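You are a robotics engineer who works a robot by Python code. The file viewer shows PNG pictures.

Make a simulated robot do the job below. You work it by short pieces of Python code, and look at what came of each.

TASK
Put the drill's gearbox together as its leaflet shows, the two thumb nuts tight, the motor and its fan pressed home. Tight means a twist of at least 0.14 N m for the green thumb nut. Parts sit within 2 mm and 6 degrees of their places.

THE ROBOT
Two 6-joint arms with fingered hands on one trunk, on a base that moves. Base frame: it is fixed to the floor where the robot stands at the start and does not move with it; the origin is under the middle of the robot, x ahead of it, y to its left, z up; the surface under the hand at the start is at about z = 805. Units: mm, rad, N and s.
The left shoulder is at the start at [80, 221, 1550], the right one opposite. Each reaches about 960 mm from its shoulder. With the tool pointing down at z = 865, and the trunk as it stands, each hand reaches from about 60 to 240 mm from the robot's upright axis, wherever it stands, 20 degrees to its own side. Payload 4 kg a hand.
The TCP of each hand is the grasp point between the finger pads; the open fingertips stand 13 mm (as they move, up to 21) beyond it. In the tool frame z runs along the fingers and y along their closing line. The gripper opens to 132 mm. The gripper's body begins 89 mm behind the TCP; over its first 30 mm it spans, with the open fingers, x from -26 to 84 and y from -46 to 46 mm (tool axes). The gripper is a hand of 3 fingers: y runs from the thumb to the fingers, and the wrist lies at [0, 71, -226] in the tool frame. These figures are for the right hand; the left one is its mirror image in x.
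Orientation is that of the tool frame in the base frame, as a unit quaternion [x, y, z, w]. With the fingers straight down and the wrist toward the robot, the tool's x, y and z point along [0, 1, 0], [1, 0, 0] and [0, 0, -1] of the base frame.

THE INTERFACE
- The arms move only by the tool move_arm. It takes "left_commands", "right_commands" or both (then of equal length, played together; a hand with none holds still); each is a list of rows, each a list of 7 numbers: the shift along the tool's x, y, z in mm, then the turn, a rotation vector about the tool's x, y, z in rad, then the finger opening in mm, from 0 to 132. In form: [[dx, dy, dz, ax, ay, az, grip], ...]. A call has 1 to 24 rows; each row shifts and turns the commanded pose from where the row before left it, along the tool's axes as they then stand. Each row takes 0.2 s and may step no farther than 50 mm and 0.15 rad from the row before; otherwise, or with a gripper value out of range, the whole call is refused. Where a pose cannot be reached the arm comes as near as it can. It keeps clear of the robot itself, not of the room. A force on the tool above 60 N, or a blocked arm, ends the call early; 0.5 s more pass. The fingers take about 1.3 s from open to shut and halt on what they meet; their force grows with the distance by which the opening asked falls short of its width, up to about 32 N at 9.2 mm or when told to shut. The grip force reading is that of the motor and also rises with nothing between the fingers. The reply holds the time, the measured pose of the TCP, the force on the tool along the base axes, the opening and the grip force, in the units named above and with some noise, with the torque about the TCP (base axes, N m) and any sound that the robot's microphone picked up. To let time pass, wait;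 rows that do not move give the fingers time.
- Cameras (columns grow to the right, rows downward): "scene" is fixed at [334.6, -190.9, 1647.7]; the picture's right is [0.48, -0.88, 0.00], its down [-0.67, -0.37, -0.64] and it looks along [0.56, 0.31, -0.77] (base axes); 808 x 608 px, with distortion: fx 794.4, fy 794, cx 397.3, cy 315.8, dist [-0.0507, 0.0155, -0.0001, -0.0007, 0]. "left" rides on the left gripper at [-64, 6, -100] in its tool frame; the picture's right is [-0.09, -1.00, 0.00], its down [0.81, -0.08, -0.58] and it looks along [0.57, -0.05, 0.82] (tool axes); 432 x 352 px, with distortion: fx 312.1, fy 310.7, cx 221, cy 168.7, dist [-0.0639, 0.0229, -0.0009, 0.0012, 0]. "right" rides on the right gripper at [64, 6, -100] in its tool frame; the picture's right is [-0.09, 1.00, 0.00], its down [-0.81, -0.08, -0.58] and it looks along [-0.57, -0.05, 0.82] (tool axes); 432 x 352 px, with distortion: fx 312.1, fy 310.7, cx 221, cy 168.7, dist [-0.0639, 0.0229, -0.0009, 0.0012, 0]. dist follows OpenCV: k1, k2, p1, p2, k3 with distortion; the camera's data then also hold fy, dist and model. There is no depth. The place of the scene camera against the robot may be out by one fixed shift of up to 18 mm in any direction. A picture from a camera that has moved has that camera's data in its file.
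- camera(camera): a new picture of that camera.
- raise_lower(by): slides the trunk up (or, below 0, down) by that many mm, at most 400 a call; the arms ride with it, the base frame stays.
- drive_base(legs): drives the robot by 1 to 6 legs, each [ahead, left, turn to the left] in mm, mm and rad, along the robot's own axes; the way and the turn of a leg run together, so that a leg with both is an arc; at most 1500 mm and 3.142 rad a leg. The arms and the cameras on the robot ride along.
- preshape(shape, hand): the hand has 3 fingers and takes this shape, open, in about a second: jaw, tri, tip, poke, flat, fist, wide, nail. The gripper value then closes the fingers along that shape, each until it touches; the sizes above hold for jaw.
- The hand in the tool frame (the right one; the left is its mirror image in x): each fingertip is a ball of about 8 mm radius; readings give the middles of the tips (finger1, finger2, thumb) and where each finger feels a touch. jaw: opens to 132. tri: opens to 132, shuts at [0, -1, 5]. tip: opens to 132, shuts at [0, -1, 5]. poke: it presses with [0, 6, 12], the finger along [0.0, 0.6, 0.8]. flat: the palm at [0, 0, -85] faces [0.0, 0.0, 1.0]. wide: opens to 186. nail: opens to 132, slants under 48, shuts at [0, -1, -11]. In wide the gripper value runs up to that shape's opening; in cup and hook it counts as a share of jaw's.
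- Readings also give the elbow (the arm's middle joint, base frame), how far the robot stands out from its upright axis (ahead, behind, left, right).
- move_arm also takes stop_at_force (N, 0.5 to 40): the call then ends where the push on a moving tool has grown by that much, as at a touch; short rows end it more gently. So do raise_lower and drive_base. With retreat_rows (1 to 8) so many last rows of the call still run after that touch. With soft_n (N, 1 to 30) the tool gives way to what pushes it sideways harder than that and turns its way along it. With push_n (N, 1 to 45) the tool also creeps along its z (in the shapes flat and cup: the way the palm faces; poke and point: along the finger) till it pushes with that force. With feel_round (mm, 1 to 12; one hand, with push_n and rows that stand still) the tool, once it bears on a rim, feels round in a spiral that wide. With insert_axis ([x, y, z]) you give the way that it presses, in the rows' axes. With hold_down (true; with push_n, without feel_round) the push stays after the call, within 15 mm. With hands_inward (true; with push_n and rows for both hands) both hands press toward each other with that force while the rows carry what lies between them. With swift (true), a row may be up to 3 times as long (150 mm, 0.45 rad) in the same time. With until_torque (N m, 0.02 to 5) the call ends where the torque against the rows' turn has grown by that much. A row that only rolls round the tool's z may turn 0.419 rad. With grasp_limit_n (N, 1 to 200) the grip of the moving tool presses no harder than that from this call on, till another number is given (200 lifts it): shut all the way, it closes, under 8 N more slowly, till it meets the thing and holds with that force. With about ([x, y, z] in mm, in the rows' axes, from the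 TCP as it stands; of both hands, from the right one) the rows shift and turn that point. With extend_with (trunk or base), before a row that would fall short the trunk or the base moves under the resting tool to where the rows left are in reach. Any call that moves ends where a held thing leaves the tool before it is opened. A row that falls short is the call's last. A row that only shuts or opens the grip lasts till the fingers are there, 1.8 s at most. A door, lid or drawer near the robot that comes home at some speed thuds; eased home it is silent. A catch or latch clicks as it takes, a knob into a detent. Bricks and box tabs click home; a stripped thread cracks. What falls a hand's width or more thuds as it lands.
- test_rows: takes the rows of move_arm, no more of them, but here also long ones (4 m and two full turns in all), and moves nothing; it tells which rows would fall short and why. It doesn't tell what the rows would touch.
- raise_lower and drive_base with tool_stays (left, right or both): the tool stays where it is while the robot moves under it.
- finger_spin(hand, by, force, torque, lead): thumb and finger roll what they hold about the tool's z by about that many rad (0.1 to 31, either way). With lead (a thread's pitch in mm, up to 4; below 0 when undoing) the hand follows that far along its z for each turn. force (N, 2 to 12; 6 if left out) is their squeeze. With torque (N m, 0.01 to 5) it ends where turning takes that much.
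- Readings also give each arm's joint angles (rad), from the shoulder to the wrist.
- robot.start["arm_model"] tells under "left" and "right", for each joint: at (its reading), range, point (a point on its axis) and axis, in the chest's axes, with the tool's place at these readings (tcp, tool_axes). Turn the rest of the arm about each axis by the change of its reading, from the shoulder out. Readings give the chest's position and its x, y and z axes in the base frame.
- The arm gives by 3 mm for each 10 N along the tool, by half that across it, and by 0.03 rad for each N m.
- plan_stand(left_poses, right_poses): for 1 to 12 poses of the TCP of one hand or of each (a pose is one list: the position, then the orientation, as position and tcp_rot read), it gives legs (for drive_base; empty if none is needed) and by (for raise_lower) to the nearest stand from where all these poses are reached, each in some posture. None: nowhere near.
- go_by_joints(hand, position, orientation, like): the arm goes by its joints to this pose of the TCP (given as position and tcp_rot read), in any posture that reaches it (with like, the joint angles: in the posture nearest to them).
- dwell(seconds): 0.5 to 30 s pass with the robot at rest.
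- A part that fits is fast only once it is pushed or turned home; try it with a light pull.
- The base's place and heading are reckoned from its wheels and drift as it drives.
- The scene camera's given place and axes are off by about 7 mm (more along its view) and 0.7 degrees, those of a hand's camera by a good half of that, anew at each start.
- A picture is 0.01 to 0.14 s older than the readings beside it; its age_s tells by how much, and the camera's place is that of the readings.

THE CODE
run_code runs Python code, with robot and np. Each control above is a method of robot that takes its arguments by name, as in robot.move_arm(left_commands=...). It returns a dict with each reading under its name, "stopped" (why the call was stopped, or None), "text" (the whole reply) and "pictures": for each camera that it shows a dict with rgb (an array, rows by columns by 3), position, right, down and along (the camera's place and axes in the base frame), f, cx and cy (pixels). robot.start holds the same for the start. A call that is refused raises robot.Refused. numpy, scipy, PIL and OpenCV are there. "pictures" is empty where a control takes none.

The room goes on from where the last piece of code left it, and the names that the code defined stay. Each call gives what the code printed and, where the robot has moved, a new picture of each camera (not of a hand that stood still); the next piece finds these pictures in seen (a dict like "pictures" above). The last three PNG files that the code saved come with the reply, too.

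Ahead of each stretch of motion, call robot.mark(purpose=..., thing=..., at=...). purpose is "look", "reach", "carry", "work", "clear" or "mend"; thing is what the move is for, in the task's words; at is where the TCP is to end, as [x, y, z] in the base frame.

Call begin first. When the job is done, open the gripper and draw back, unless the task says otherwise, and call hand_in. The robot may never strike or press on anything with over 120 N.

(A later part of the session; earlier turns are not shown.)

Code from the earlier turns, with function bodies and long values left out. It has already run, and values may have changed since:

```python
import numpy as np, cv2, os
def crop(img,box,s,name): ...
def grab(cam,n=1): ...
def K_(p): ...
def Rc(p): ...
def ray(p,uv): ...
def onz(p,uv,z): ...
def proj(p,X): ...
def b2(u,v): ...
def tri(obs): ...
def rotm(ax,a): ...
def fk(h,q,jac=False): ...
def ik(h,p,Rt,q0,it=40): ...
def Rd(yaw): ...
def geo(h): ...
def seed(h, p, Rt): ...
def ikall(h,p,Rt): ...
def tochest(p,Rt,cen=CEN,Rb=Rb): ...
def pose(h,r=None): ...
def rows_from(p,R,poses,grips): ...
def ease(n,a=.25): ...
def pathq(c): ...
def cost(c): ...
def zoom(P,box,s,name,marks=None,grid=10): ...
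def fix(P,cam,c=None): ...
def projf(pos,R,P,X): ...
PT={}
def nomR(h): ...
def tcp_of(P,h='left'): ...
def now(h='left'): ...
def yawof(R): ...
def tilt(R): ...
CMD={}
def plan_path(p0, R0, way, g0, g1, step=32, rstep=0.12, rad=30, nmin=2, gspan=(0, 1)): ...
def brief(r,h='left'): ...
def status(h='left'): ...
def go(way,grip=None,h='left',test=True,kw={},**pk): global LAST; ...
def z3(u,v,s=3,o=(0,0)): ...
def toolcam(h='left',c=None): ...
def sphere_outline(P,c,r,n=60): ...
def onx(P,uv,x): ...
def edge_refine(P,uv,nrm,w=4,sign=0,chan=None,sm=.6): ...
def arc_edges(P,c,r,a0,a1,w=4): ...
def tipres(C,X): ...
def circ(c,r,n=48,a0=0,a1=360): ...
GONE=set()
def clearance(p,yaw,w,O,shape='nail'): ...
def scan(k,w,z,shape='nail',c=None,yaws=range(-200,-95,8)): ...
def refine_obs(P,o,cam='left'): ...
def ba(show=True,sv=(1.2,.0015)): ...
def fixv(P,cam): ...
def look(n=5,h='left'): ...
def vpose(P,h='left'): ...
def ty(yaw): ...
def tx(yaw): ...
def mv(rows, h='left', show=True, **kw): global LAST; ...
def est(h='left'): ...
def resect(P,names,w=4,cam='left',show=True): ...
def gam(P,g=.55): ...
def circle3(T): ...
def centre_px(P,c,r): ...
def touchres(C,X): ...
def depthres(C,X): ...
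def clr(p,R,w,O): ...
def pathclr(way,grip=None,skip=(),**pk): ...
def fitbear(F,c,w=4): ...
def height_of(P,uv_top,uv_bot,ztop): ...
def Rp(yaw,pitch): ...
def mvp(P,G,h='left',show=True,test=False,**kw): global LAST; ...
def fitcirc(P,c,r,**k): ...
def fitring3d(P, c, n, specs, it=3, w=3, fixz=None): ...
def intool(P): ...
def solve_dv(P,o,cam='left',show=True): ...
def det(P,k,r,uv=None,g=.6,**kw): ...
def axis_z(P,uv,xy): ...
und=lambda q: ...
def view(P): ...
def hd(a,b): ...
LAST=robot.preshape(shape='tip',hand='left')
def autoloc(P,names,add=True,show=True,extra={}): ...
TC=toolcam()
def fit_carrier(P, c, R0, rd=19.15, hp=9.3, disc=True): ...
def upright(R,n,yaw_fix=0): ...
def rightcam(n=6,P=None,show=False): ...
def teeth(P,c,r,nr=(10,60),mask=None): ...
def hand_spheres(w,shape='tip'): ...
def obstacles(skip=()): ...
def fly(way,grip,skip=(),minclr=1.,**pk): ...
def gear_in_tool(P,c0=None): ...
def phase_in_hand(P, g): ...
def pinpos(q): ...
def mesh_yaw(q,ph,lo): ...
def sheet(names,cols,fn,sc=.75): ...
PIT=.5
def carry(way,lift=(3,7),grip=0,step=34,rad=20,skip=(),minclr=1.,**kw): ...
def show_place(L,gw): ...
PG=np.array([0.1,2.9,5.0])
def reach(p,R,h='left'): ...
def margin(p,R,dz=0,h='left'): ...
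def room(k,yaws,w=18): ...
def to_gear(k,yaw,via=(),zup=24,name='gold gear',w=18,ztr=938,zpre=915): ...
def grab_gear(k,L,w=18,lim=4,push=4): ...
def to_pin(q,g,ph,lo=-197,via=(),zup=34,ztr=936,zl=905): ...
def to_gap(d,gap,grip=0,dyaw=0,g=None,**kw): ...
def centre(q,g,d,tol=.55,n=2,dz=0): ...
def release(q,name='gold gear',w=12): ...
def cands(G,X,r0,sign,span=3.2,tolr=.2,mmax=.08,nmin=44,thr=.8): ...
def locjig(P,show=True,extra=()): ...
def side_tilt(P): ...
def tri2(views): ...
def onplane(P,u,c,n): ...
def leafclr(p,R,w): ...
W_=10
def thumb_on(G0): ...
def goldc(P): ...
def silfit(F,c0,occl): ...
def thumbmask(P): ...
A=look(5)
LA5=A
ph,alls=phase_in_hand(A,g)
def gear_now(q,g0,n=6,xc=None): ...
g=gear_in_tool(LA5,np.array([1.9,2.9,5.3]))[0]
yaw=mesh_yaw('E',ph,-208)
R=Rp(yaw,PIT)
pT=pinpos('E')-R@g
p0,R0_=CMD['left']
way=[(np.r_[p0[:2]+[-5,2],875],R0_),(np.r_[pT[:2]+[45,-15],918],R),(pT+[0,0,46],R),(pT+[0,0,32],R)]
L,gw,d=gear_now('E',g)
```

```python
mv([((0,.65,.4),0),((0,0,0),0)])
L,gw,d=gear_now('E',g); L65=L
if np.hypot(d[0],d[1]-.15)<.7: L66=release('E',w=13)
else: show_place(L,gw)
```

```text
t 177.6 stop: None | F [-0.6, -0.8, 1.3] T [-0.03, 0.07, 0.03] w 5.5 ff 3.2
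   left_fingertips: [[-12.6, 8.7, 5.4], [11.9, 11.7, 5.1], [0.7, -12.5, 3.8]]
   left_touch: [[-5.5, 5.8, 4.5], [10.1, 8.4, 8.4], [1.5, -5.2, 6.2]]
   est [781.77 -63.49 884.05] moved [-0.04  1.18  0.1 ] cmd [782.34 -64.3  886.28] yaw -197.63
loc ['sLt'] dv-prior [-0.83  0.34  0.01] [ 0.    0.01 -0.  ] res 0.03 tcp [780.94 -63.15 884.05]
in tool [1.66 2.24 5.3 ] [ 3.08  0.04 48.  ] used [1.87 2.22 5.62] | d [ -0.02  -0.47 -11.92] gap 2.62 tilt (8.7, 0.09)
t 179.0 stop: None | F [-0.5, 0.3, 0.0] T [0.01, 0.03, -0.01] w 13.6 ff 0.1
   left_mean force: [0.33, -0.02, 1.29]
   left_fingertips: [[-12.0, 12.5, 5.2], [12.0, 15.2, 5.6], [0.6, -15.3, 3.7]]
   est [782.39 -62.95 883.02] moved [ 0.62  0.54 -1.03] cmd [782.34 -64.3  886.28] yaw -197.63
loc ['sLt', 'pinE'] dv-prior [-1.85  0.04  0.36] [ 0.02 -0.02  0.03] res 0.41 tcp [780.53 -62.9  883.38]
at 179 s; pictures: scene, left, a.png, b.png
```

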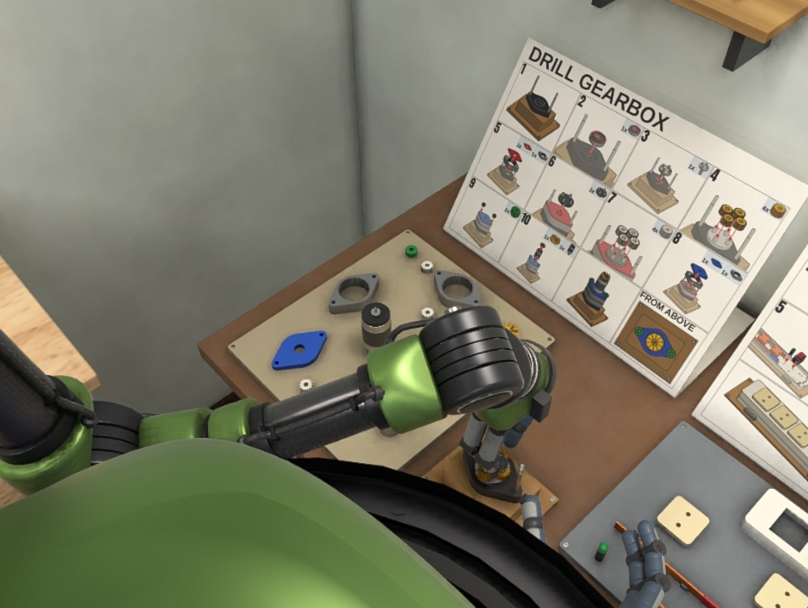

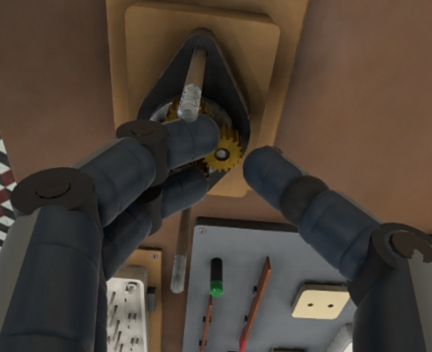

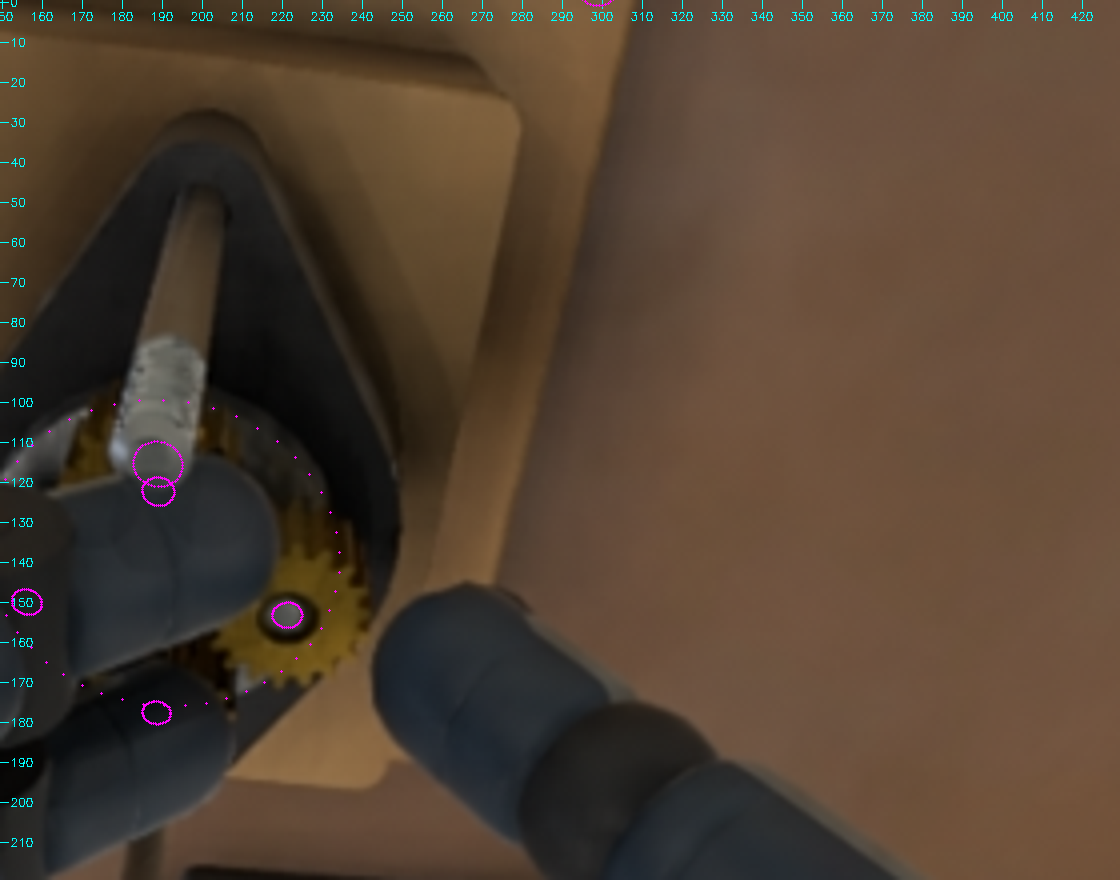

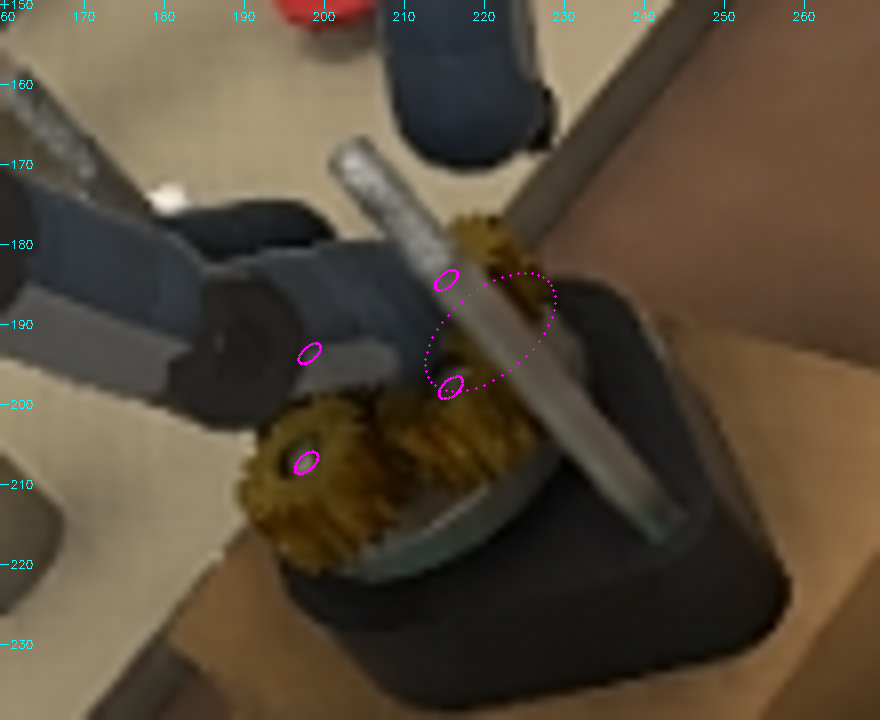

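```python
PR=np.array([0,1.6,0.]) # ring's top centre in the tool
cB=(PT['rBL']+PT['rBR'])/2; print(cB,np.degrees(np.arctan2(*(PT['rBL']-PT['rBR'])[[1,0]])))
O=obstacles(('ringB',))
for yaw in (-194,-191,-188,-185):
    R=Rp(yaw,-1); pT=cB-R@PR; print(yaw,clr(pT,R,60,O),clr(pT,R,60,[o for o in obstacles() if o[0]=='ringB']),leafclr(pT,R,60),margin(pT,R),margin(pT+[0,0,100],R))
R=Rp(-188,-1); pT=cB-R@PR; p0,R0_=CMD['left']
way=[(np.r_[p0[:2],938],R0_),(np.r_[p0[:2]+[55,25],938],Rp(-195,0)),(pT+[-15,-10,75],R),(pT+[0,0,30],R)]
robot.mark(purpose='reach',thing='ring gear',at=[float(x) for x in pT])
fly(way,60,step=34,rad=22,gspan=(.2,.7),kw=dict(grasp_limit_n=200))
L=look(6); o=autoloc(L,['w2','w1','nutA','redL','redR','rAN','rAF','rBL','rBR']); L67=L
F=fixv(L,'left'); zoom(F,(0,0,432,352),2.5,'/tmp/a.png',marks=[proj(F,circ(cB,25.5)),proj(F,circ(PT['rBL'],2.85)),proj(F,circ(PT['rBR'],2.85))],grid=0)
```

```text
[1015.2   102.07  827.03] 71.21931369748675
-194 (4.4, 'w2') (5.6, 'ringB') (38.3, [0.0, -38.0, 5.0]) -0.09 -0.1
-191 (3.3, 'w2') (5.6, 'ringB') (38.5, [0.0, -38.0, 5.0]) -0.02 -0.04
-188 (2.5, 'w2') (5.6, 'ringB') (38.8, [0.0, -38.0, 5.0]) 0.05 0.02
-185 (1.9, 'w2') (5.6, 'ringB') (39.2, [0.0, -38.0, 5.0]) 0.12 0.07
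rows 14 min clearance (11.2, 'stud')
t 182.3 stop: None | F [-0.7, -0.1, 0.3] T [-0.01, 0.01, -0.01] w 59.5 ff 0.0
   left_fingertips: [[-12.4, 37.2, 5.3], [12.4, 38.1, 5.2], [-0.2, -39.1, 3.8]]
tcp [1015.49  102.12  854.38] yaw -187.94 tilt [-0.87  0.25] | cmd [1016.79  101.85  857.  ] -188.00
loc ['w2', 'rBL', 'rBR'] dv-prior [-0.22  0.38 -0.37] [ 0.01  0.   -0.  ] res 0.04 tcp [1015.07  103.09  854.26]
rejected [('redL', 2.98, 0.13, 38), ('redR', 6.98, 0.13, 30)]
at 182 s; pictures: scene, left, a.png
```

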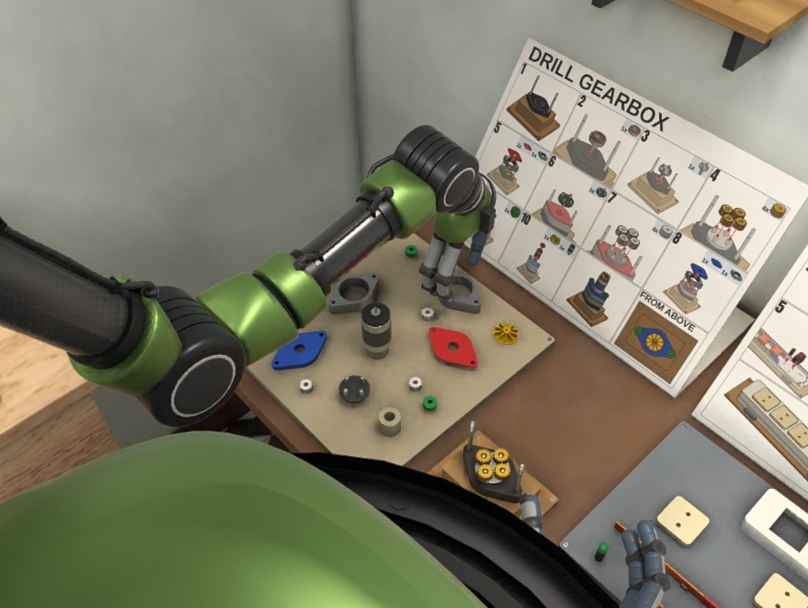

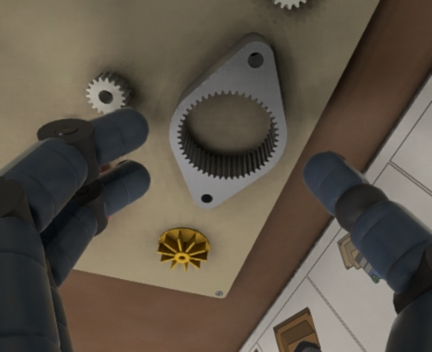

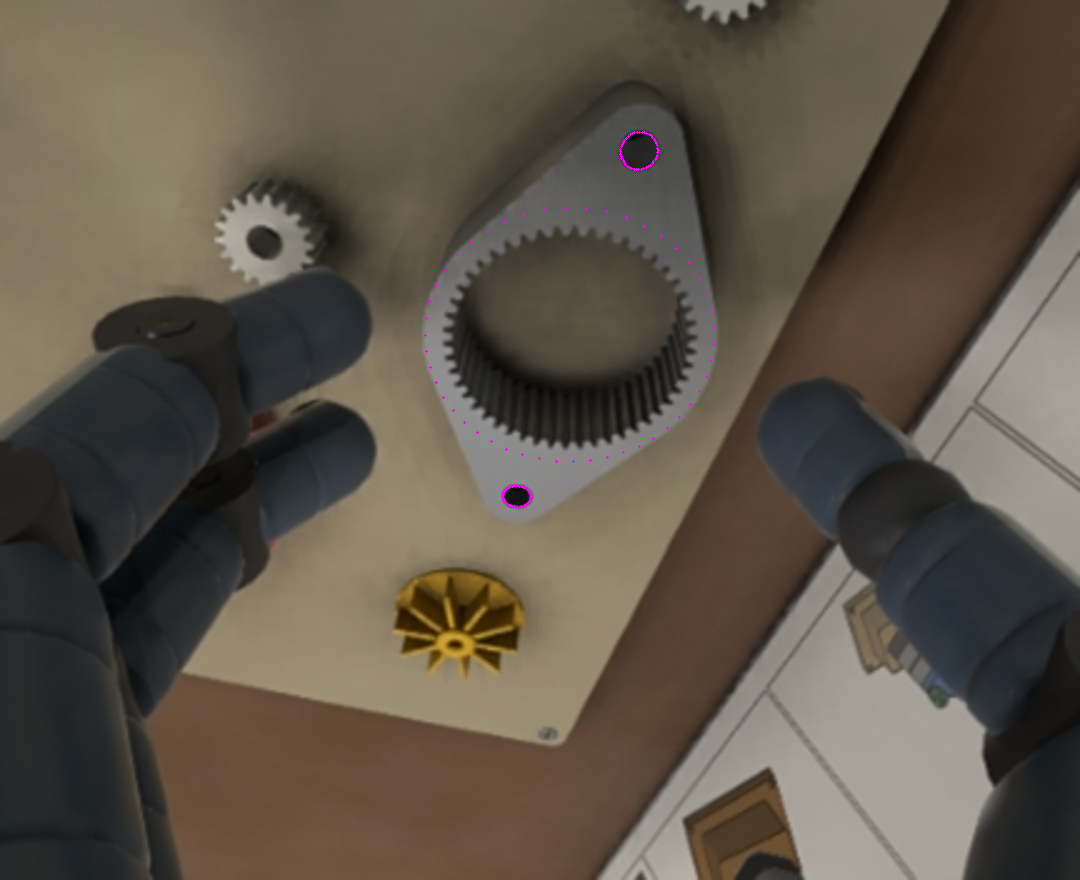

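```python
p,R=vpose(L67); d=cB+[0,0,.3]-(p+R@PR); print(d)
mv([((d[0]*.6,d[1]*.6,d[2]*.25),60),((d[0]*.4,d[1]*.4,d[2]*.4),60),((0,0,d[2]*.25),60),((0,0,d[2]*.1),60)])
assert np.abs(LAST['left_contact_force']).max()<2.5
mv([((0,0,0),0),((0,0,0),0)],grasp_limit_n=10)
L=look(8); o=autoloc(L,['w2','w1','rBL','rBR'],add=False); L68=L
def holes_in_tool(P,h0,r=2.85,sign=1,w=4):
    T=gam(intool(P),.7); out=[]
    for h in h0:
        best=None
        for dx in (0,-1.5,1.5):
            for dy in (0,-1.5,1.5):
                c,r_,m,e=fitcirc(T,h+[dx,dy,0],r,w=w,sign=sign,thr=1.5,it=3); sc=m+abs(r_-r)*.3+(48-len(e))*.004
                if best is None or sc<best[0]: best=(sc,c,r_,m,len(e))
        out.append(best[1]); print('  hole',best[1],np.round(best[2:],2))
    return np.array(out)
p,R=vpose(L); H0=np.array([R.T@(PT[k]-p) for k in ('rBL','rBR')]); H=holes_in_tool(L,H0); print(H0,np.linalg.norm(H[0]-H[1]))
```

```text
[  1.71  -1.24 -26.96]
t 183.6 stop: None | F [0.9, 0.5, -0.4] T [-0.01, -0.02, 0.03] w 59.5 ff 0.0
   left_fingertips: [[-12.4, 37.2, 5.3], [12.4, 38.1, 5.2], [-0.2, -39.1, 3.8]]
   est [1017.69  101.78  826.99] moved [  2.4   -0.93 -27.64] cmd [1018.5   100.61  830.03] yaw -188.04
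t 185.1 stop: None | F [-0.3, 0.2, 0.1] T [-0.03, 0.01, -0.02] w 45.7 ff 10.1
   left_mean force: [0.04, -0.06, 0.28]
   left_fingertips: [[-12.1, 31.1, 4.8], [11.9, 30.6, 4.8], [-0.1, -31.1, 2.6]]
   left_touch: [[-8.8, 24.8, 4.2], [8.9, 25.5, 5.0], [-0.1, -23.2, 4.1]]
   est [1017.78  101.78  826.79] moved [ 0.08  0.01 -0.2 ] cmd [1018.5   100.61  830.03] yaw -188.04
loc ['rBL', 'rBR'] dv-prior [-1.11  0.16 -0.34] [-0.    0.01  0.04] res 0.28 tcp [1016.67  101.95  826.45]
rejected [('w2', 3.61, 0.07, 31)]
  hole [-35.26  -5.38  -0.52] [ 2.97  0.02 47.  ]
  hole [35.45  8.35 -0.58] [ 2.82  0.04 48.  ]
[[-35.33  -5.26  -0.52]
 [ 35.48   8.21  -0.58]] 72.0283344203006
at 185 s; pictures: scene, left
```

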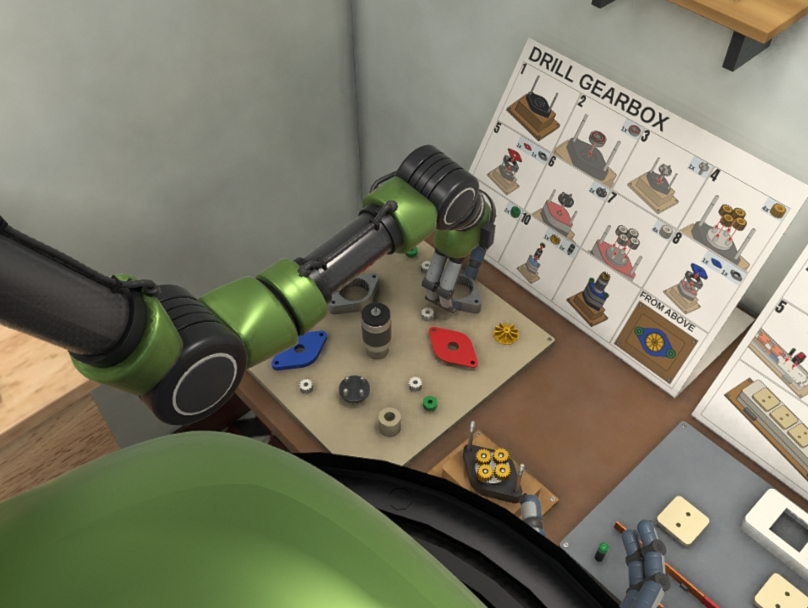

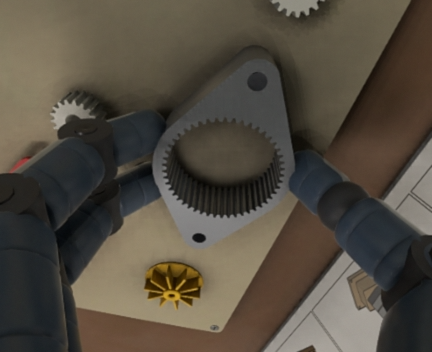

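```python
SM=(PT['sLt']+PT['sRt'])/2; SH=np.degrees(np.arctan2(*(PT['sRt']-PT['sLt'])[[1,0]]))
def plate_pose(H,ztop,pit):
    yaw=-190.
    for i in range(3):
        v=Rp(yaw,pit)@(H[1]-H[0]); yaw+=(SH-np.degrees(np.arctan2(v[1],v[0]))+180)%360-180
    R=Rp(yaw,pit); return np.r_[SM[:2],ztop]-R@H.mean(0),R
pT,R=plate_pose(H,907.4+12+17.6,-1); print(pT,yawof(R),margin(pT,R)); p0,R0_=CMD['left']
robot.mark(purpose='carry',thing='ring gear',at=[float(pT[0]),float(pT[1]),868.])
way=[(np.r_[p0[:2],880],R0_),(np.r_[pT[:2]+(p0-pT)[:2]*.3,946],R),(pT+[0,0,2],R)]
carry(way,skip=('ringB',),step=34); GONE.add('ringB')
L=look(8); L69=L; H1=holes_in_tool(L,H); o=locjig(L)
def show_plate(L,H,th):
    F=fixv(L,'left'); Q=rightcam(8); p,R=vpose(L); W=p+H@R.T
    zoom(F,(100,0,400,260),3.6,'/tmp/a.png',marks=[proj(F,circ(pinpos(q),1.55)) for q in 'NEWS']+[proj(F,circ(PT[k],2.4)) for k in ('sLt','sRt','sLb','sRb')]+[proj(F,circ(PT['b2'],2.85))],grid=20)
    zoom(Q,(110,100,280,250),6,'/tmp/b.png',marks=[proj(Q,circ(w-[0,0,z],6.9)) for w in W for z in (0,th)]+[proj(Q,circ(PT[k],1.5)) for k in ('sLt','sRt')],grid=10)
    print('holes minus studs',np.round(W-np.array([PT['sLt'],PT['sRt']]),2).tolist())
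    return W
W=show_plate(L,H1,17.6)
```

```text
[767.78 -61.53 936.42] -187.68717164601375 0.45
rows 15 min clr (13.1, 'w2')
t 188.6 stop: None | F [0.2, -0.5, -1.2] T [0.01, -0.02, 0.0] w 45.6 ff 9.9
   left_fingertips: [[-12.1, 31.1, 4.8], [11.9, 30.6, 4.8], [-0.1, -31.1, 2.6]]
   left_touch: [[-8.9, 25.0, 6.0], [9.6, 25.8, 4.9], [-0.1, -23.6, 3.3]]
   est [765.79 -61.41 935.57] moved [-251.99 -163.19  108.78] cmd [767.78 -61.53 938.42] yaw -187.50 tilt [-0.76  0.18]
  hole [-35.26  -5.39  -0.52] [ 2.96  0.02 48.  ]
  hole [35.26  8.37 -0.58] [ 2.78  0.02 48.  ]
loc ['pinS'] dv-prior [-0.07  1.97 -0.67] [ 0.03  0.   -0.  ] res 0.11 tcp [765.72 -59.44 934.9 ]
holes minus studs [[-2.13, 2.22, 28.01], [-1.98, 2.15, 28.14]]
at 189 s; pictures: scene, left, a.png, b.png
```

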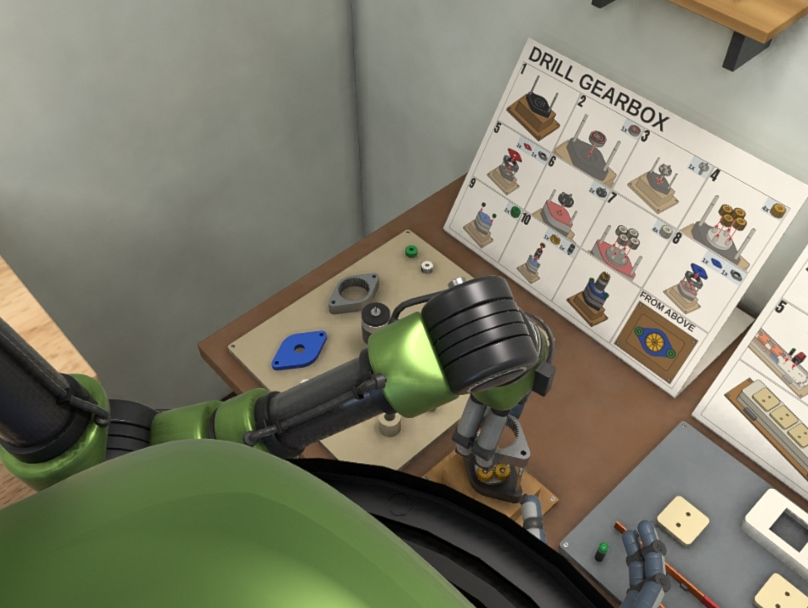

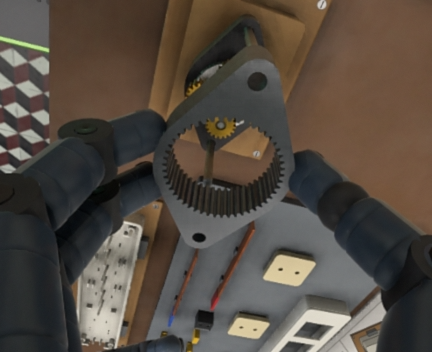

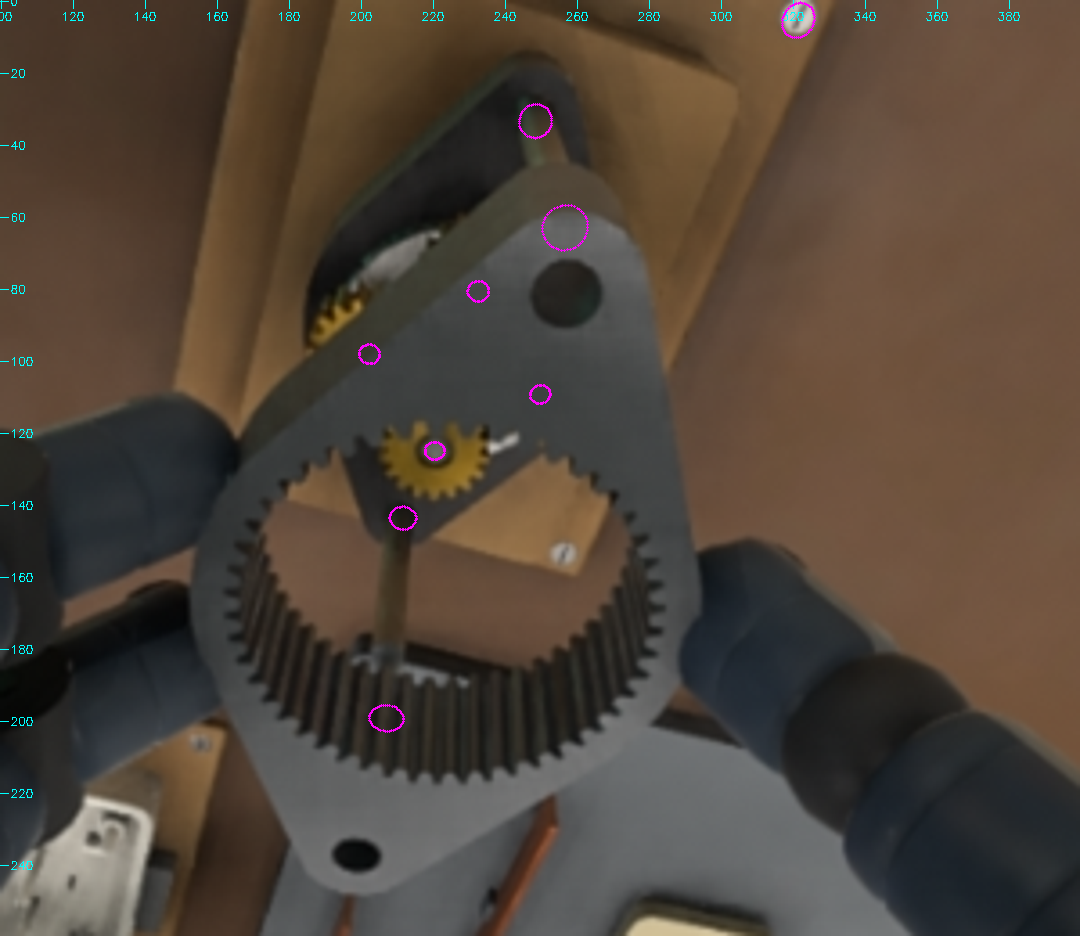

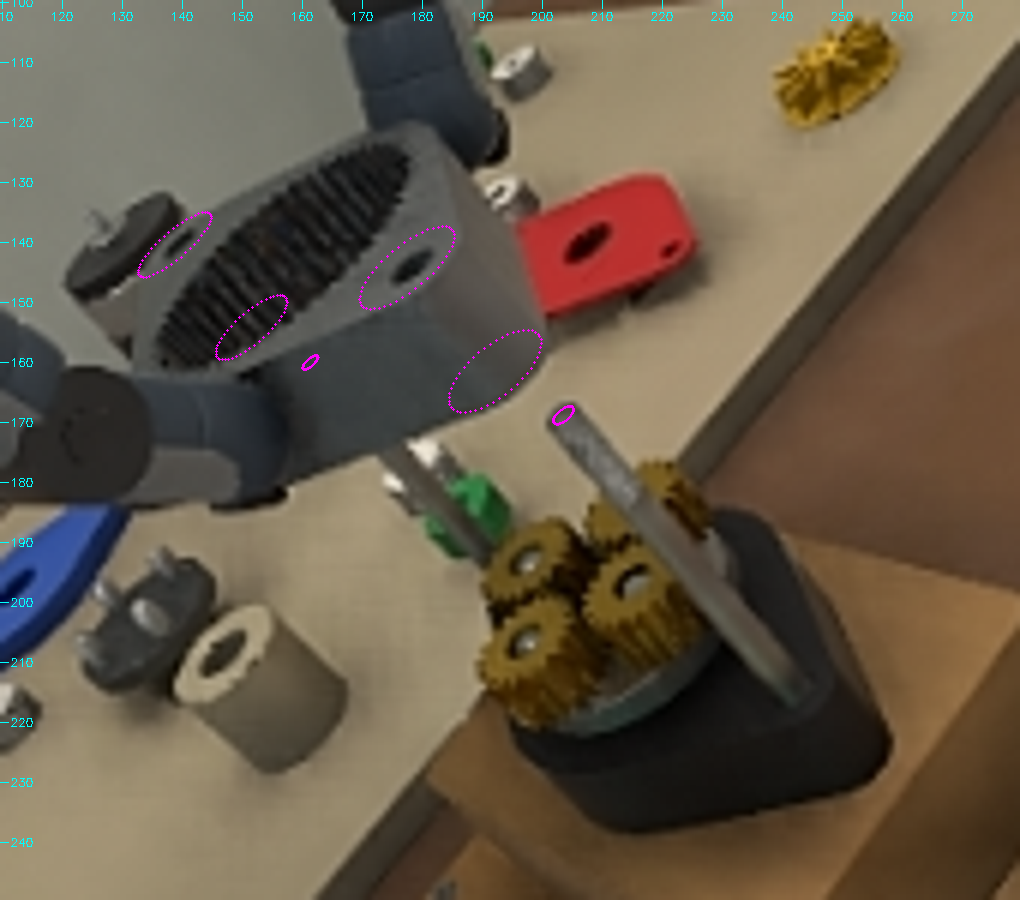

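```python
def locscrews(L,show=True,pins='S'):
    o={}
    for it in range(2):
        G=gam(fixv(L,'left'),.7); o={}
        for k in ('b1','b2','b3','b4'):
            u=proj(G,PT[k])
            if not(3<u[0]<429 and 3<u[1]<349): continue
            c,r,m,e=fitcirc(G,PT[k],2.85,w=2.5 if it==0 else 1.5,sign=-1,thr=1.5,it=3)
            if show and it: print('  ',k,np.round(u,1),np.round(c-PT[k],2),round(r,2),round(m,2),len(e))
            if len(e)>=30 and m<.15 and abs(r-2.85)<.3: o[k]=tuple(proj(G,c))
        if o: solve_dv(L,o,show=show and it==1)
    return o
L=look(12); o=locscrews(L); L69=L
G=gam(fixv(L,'left'),.7); print(fitcirc(G,pinpos('S'),1.7,w=2,sign=-1,thr=.8,it=3)[0]-pinpos('S'))
W=show_plate(L,H1,17.6)
```

```text
b2 [321.4   3.9] [ 0.   -0.18  0.  ] 2.81 0.06 35
   b3 [256.1 153.3] [ 0.02 -0.14  0.  ] 2.94 0.08 48
   b4 [151.7 124.7] [ 3.74 -0.52  0.  ] 0.56 0.04 16
loc ['b2', 'b3'] dv-prior [-0.12  1.35 -0.47] [0.04 0.01 0.  ] res 0.08 tcp [765.67 -60.06 935.1 ]
[-0.06 -0.79  0.  ]
holes minus studs [[-2.18, 1.6, 28.22], [-2.03, 1.52, 28.34]]
at 189 s; pictures: a.png, b.png
```

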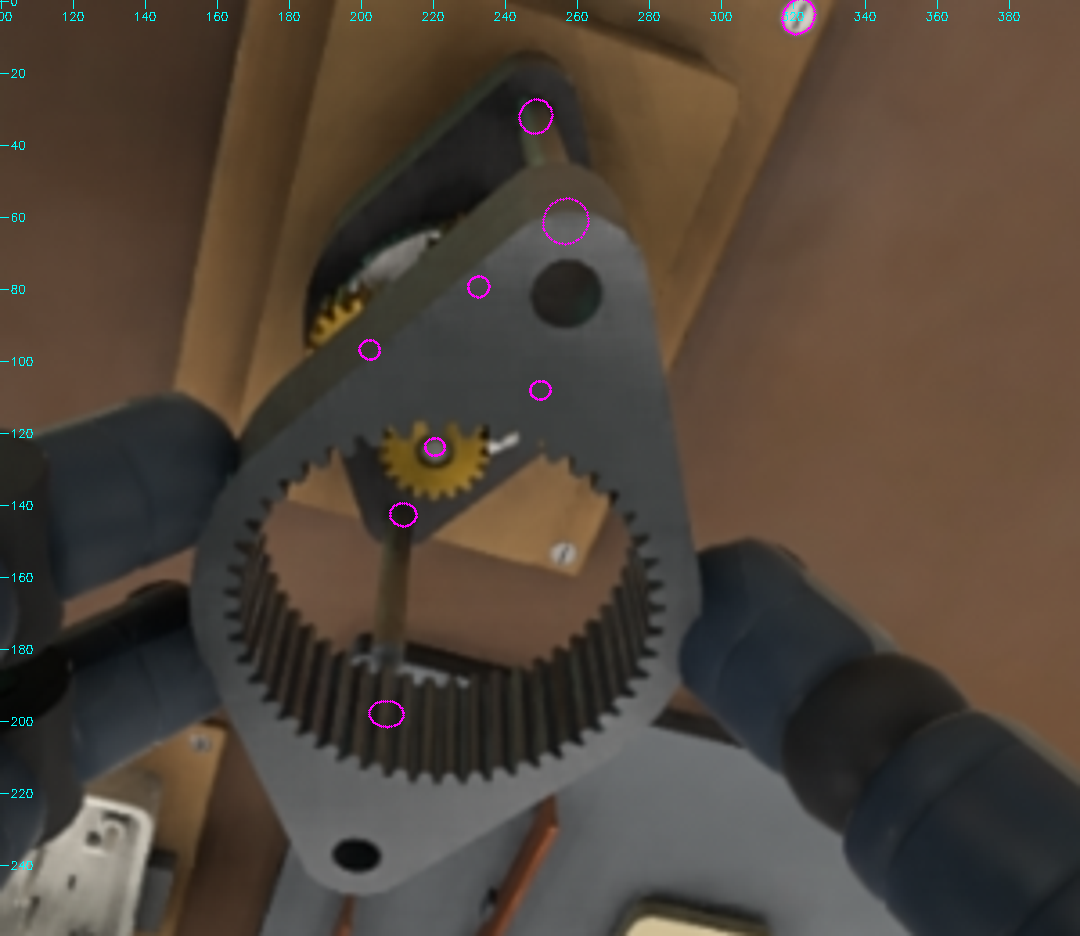

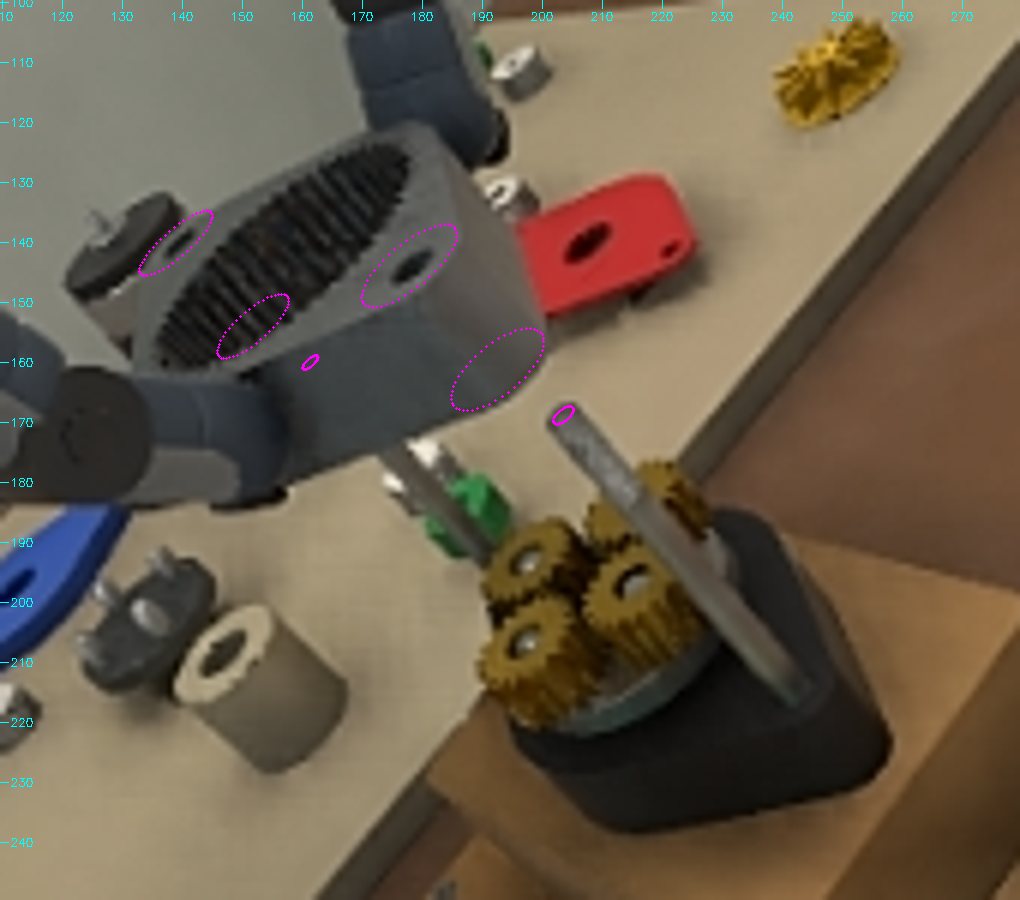

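```python
d=-(W-np.array([PT['sLt'],PT['sRt']])).mean(0); dz=d[2]+17.6+1.8
mv([((d[0]*.6,d[1]*.6,dz*.35),0),((d[0]*.4,d[1]*.4,dz*.45),0),((0,0,dz*.2),0),((0,0,0),0)])
L=look(12); L['dv'][:3]+=[-.6,.3,-.6]; o=locscrews(L); L70=L; H1=holes_in_tool(L,H)
W=show_plate(L,H1,17.6)
```

```text
t 189.9 stop: None | F [-0.1, 0.6, -1.6] T [-0.05, -0.03, 0.0] w 45.6 ff 10.6
   left_fingertips: [[-12.1, 31.1, 4.8], [11.9, 30.6, 4.8], [-0.1, -31.1, 2.6]]
   left_touch: [[-9.3, 25.6, 4.7], [9.2, 24.8, 5.6], [0.5, -24.1, 3.2]]
   est [770.07 -62.04 926.03] moved [ 4.28 -0.63 -9.54] cmd [769.88 -63.09 929.54] yaw -187.40
   b3 [253.9 156.9] [ 0.08 -0.01  0.  ] 2.86 0.08 48
   b4 [146.  127.2] [0. 0. 0.] 2.85 9.0 0
loc ['b3'] dv-prior [-1.34  0.01 -0.09] [ 0.    0.03 -0.02] res 0.12 tcp [768.73 -62.03 925.94]
  hole [-35.29  -5.35  -0.52] [ 2.98  0.02 48.  ]
  hole [35.25  8.37 -0.58] [ 2.78  0.03 48.  ]
holes minus studs [[0.8, -0.33, 18.93], [1.09, -0.45, 19.31]]
at 190 s; pictures: scene, left, a.png, b.png
```

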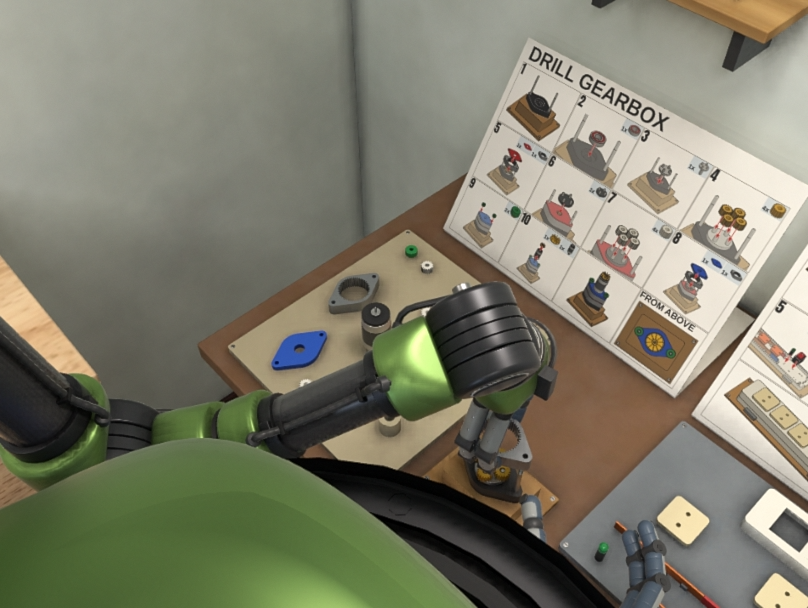

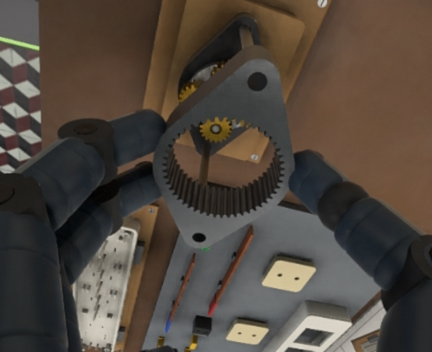

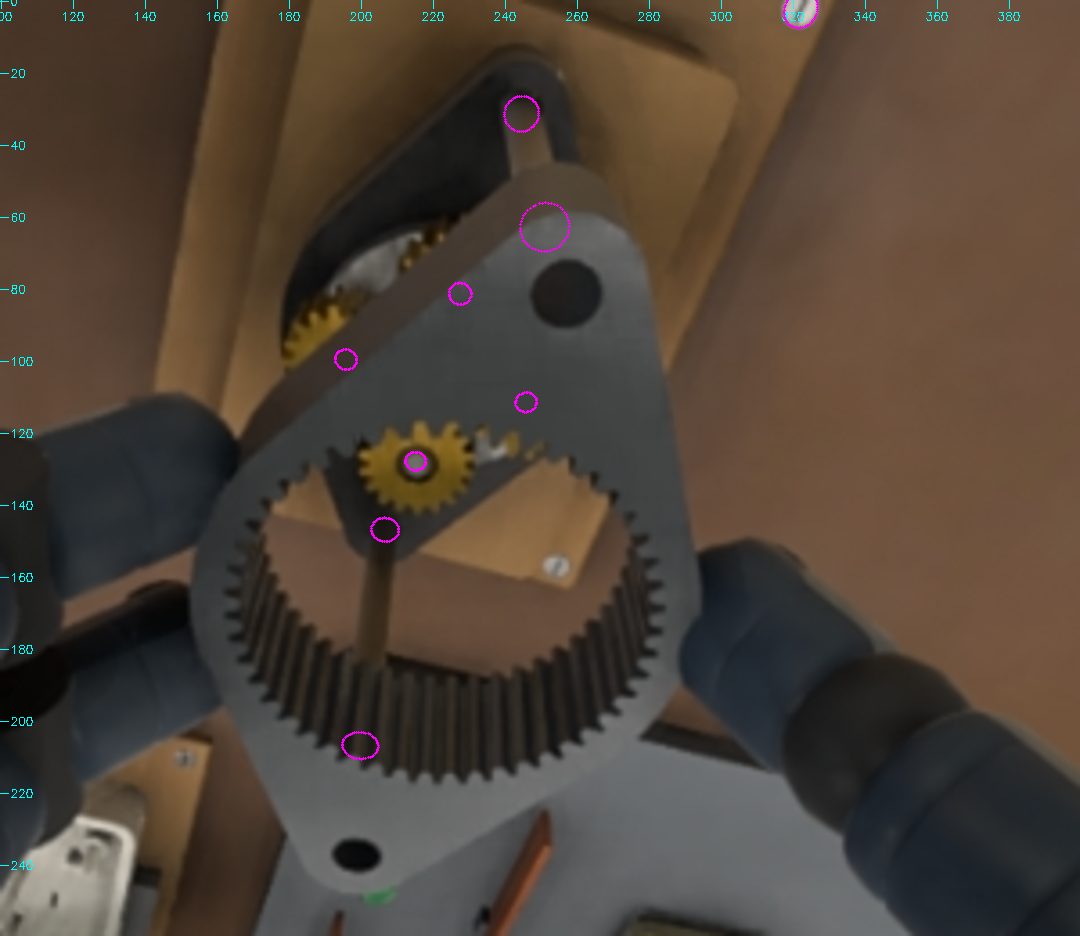

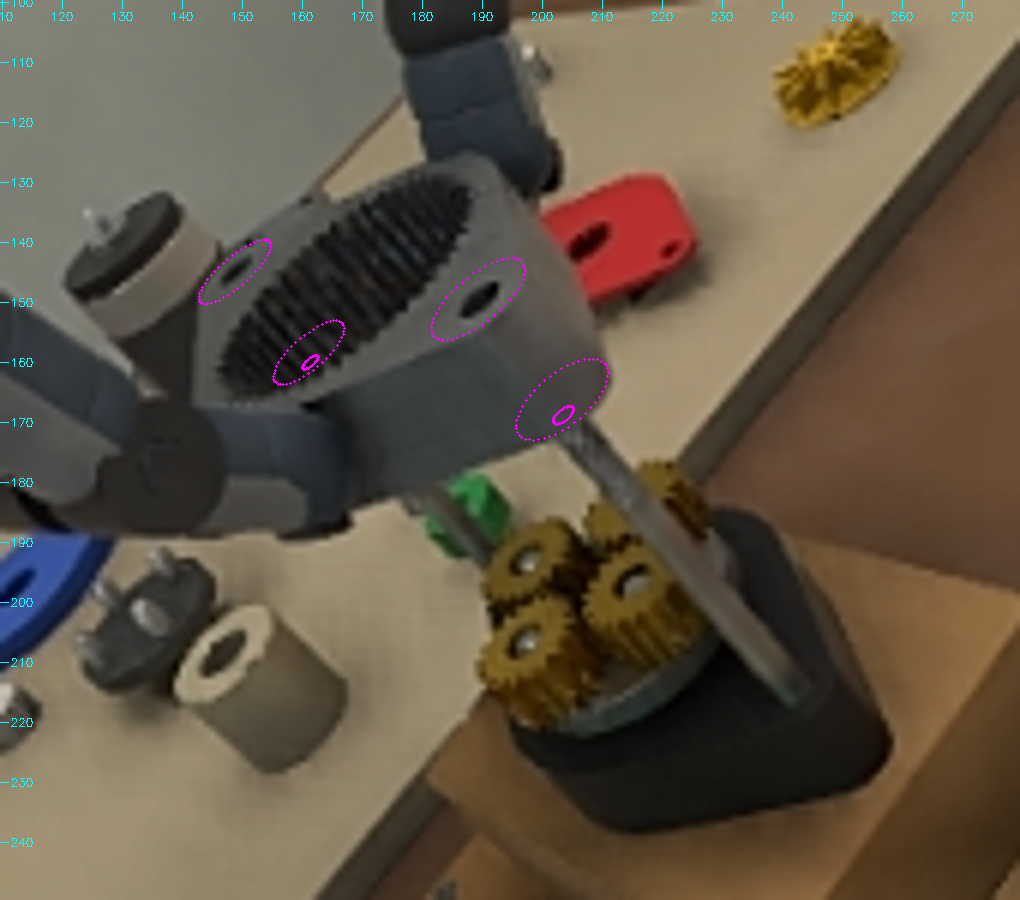

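```python
mv([((-.9,.4,-.5,-.2),0),((0,0,-1.5,0),0),((0,0,-2,0),0),((0,0,-3,0),0),((0,0,-4,0),0),((0,0,-4,0),0)],stop_at_force=4)
L=look(8); L['dv'][:3]+=[-.6,.3,-.6]; o=locscrews(L); L71=L; H1=holes_in_tool(L,H)
W=show_plate(L,H1,17.6)
```

```text
t 191.5 stop: None | F [1.2, -0.2, -1.7] T [0.03, -0.03, 0.02] w 45.6 ff 10.3
   left_fingertips: [[-11.3, 29.7, 5.4], [11.9, 30.6, 4.8], [-0.1, -31.1, 2.6]]
   left_touch: [[-8.4, 25.5, 4.4], [8.9, 25.2, 5.5], [-0.1, -24.4, 3.8]]
   est [768.65 -63.4  911.29] moved [ -1.41  -1.36 -14.73] cmd [768.98 -62.69 914.54] yaw -187.83
   b2 [330.2   4. ] [ 0.05 -0.01  0.  ] 2.87 0.04 33
   b3 [257.5 167.1] [0.51 0.32 0.  ] 2.86 0.17 48
   b4 [143.4 137. ] [2.99 2.06 0.  ] 5.02 0.12 31
loc ['b2'] dv-prior [-1.31  0.74 -0.38] [0.02 0.03 0.  ] res 0.08 tcp [767.35 -62.66 910.91]
  hole [-35.33  -5.42  -0.52] [ 2.95  0.02 47.  ]
  hole [35.14  8.27 -0.58] [ 2.8  0.  48. ]
holes minus studs [[-0.27, -1.0, 4.02], [-0.43, -0.9, 4.17]]
at 192 s; pictures: scene, left, a.png, b.png
```

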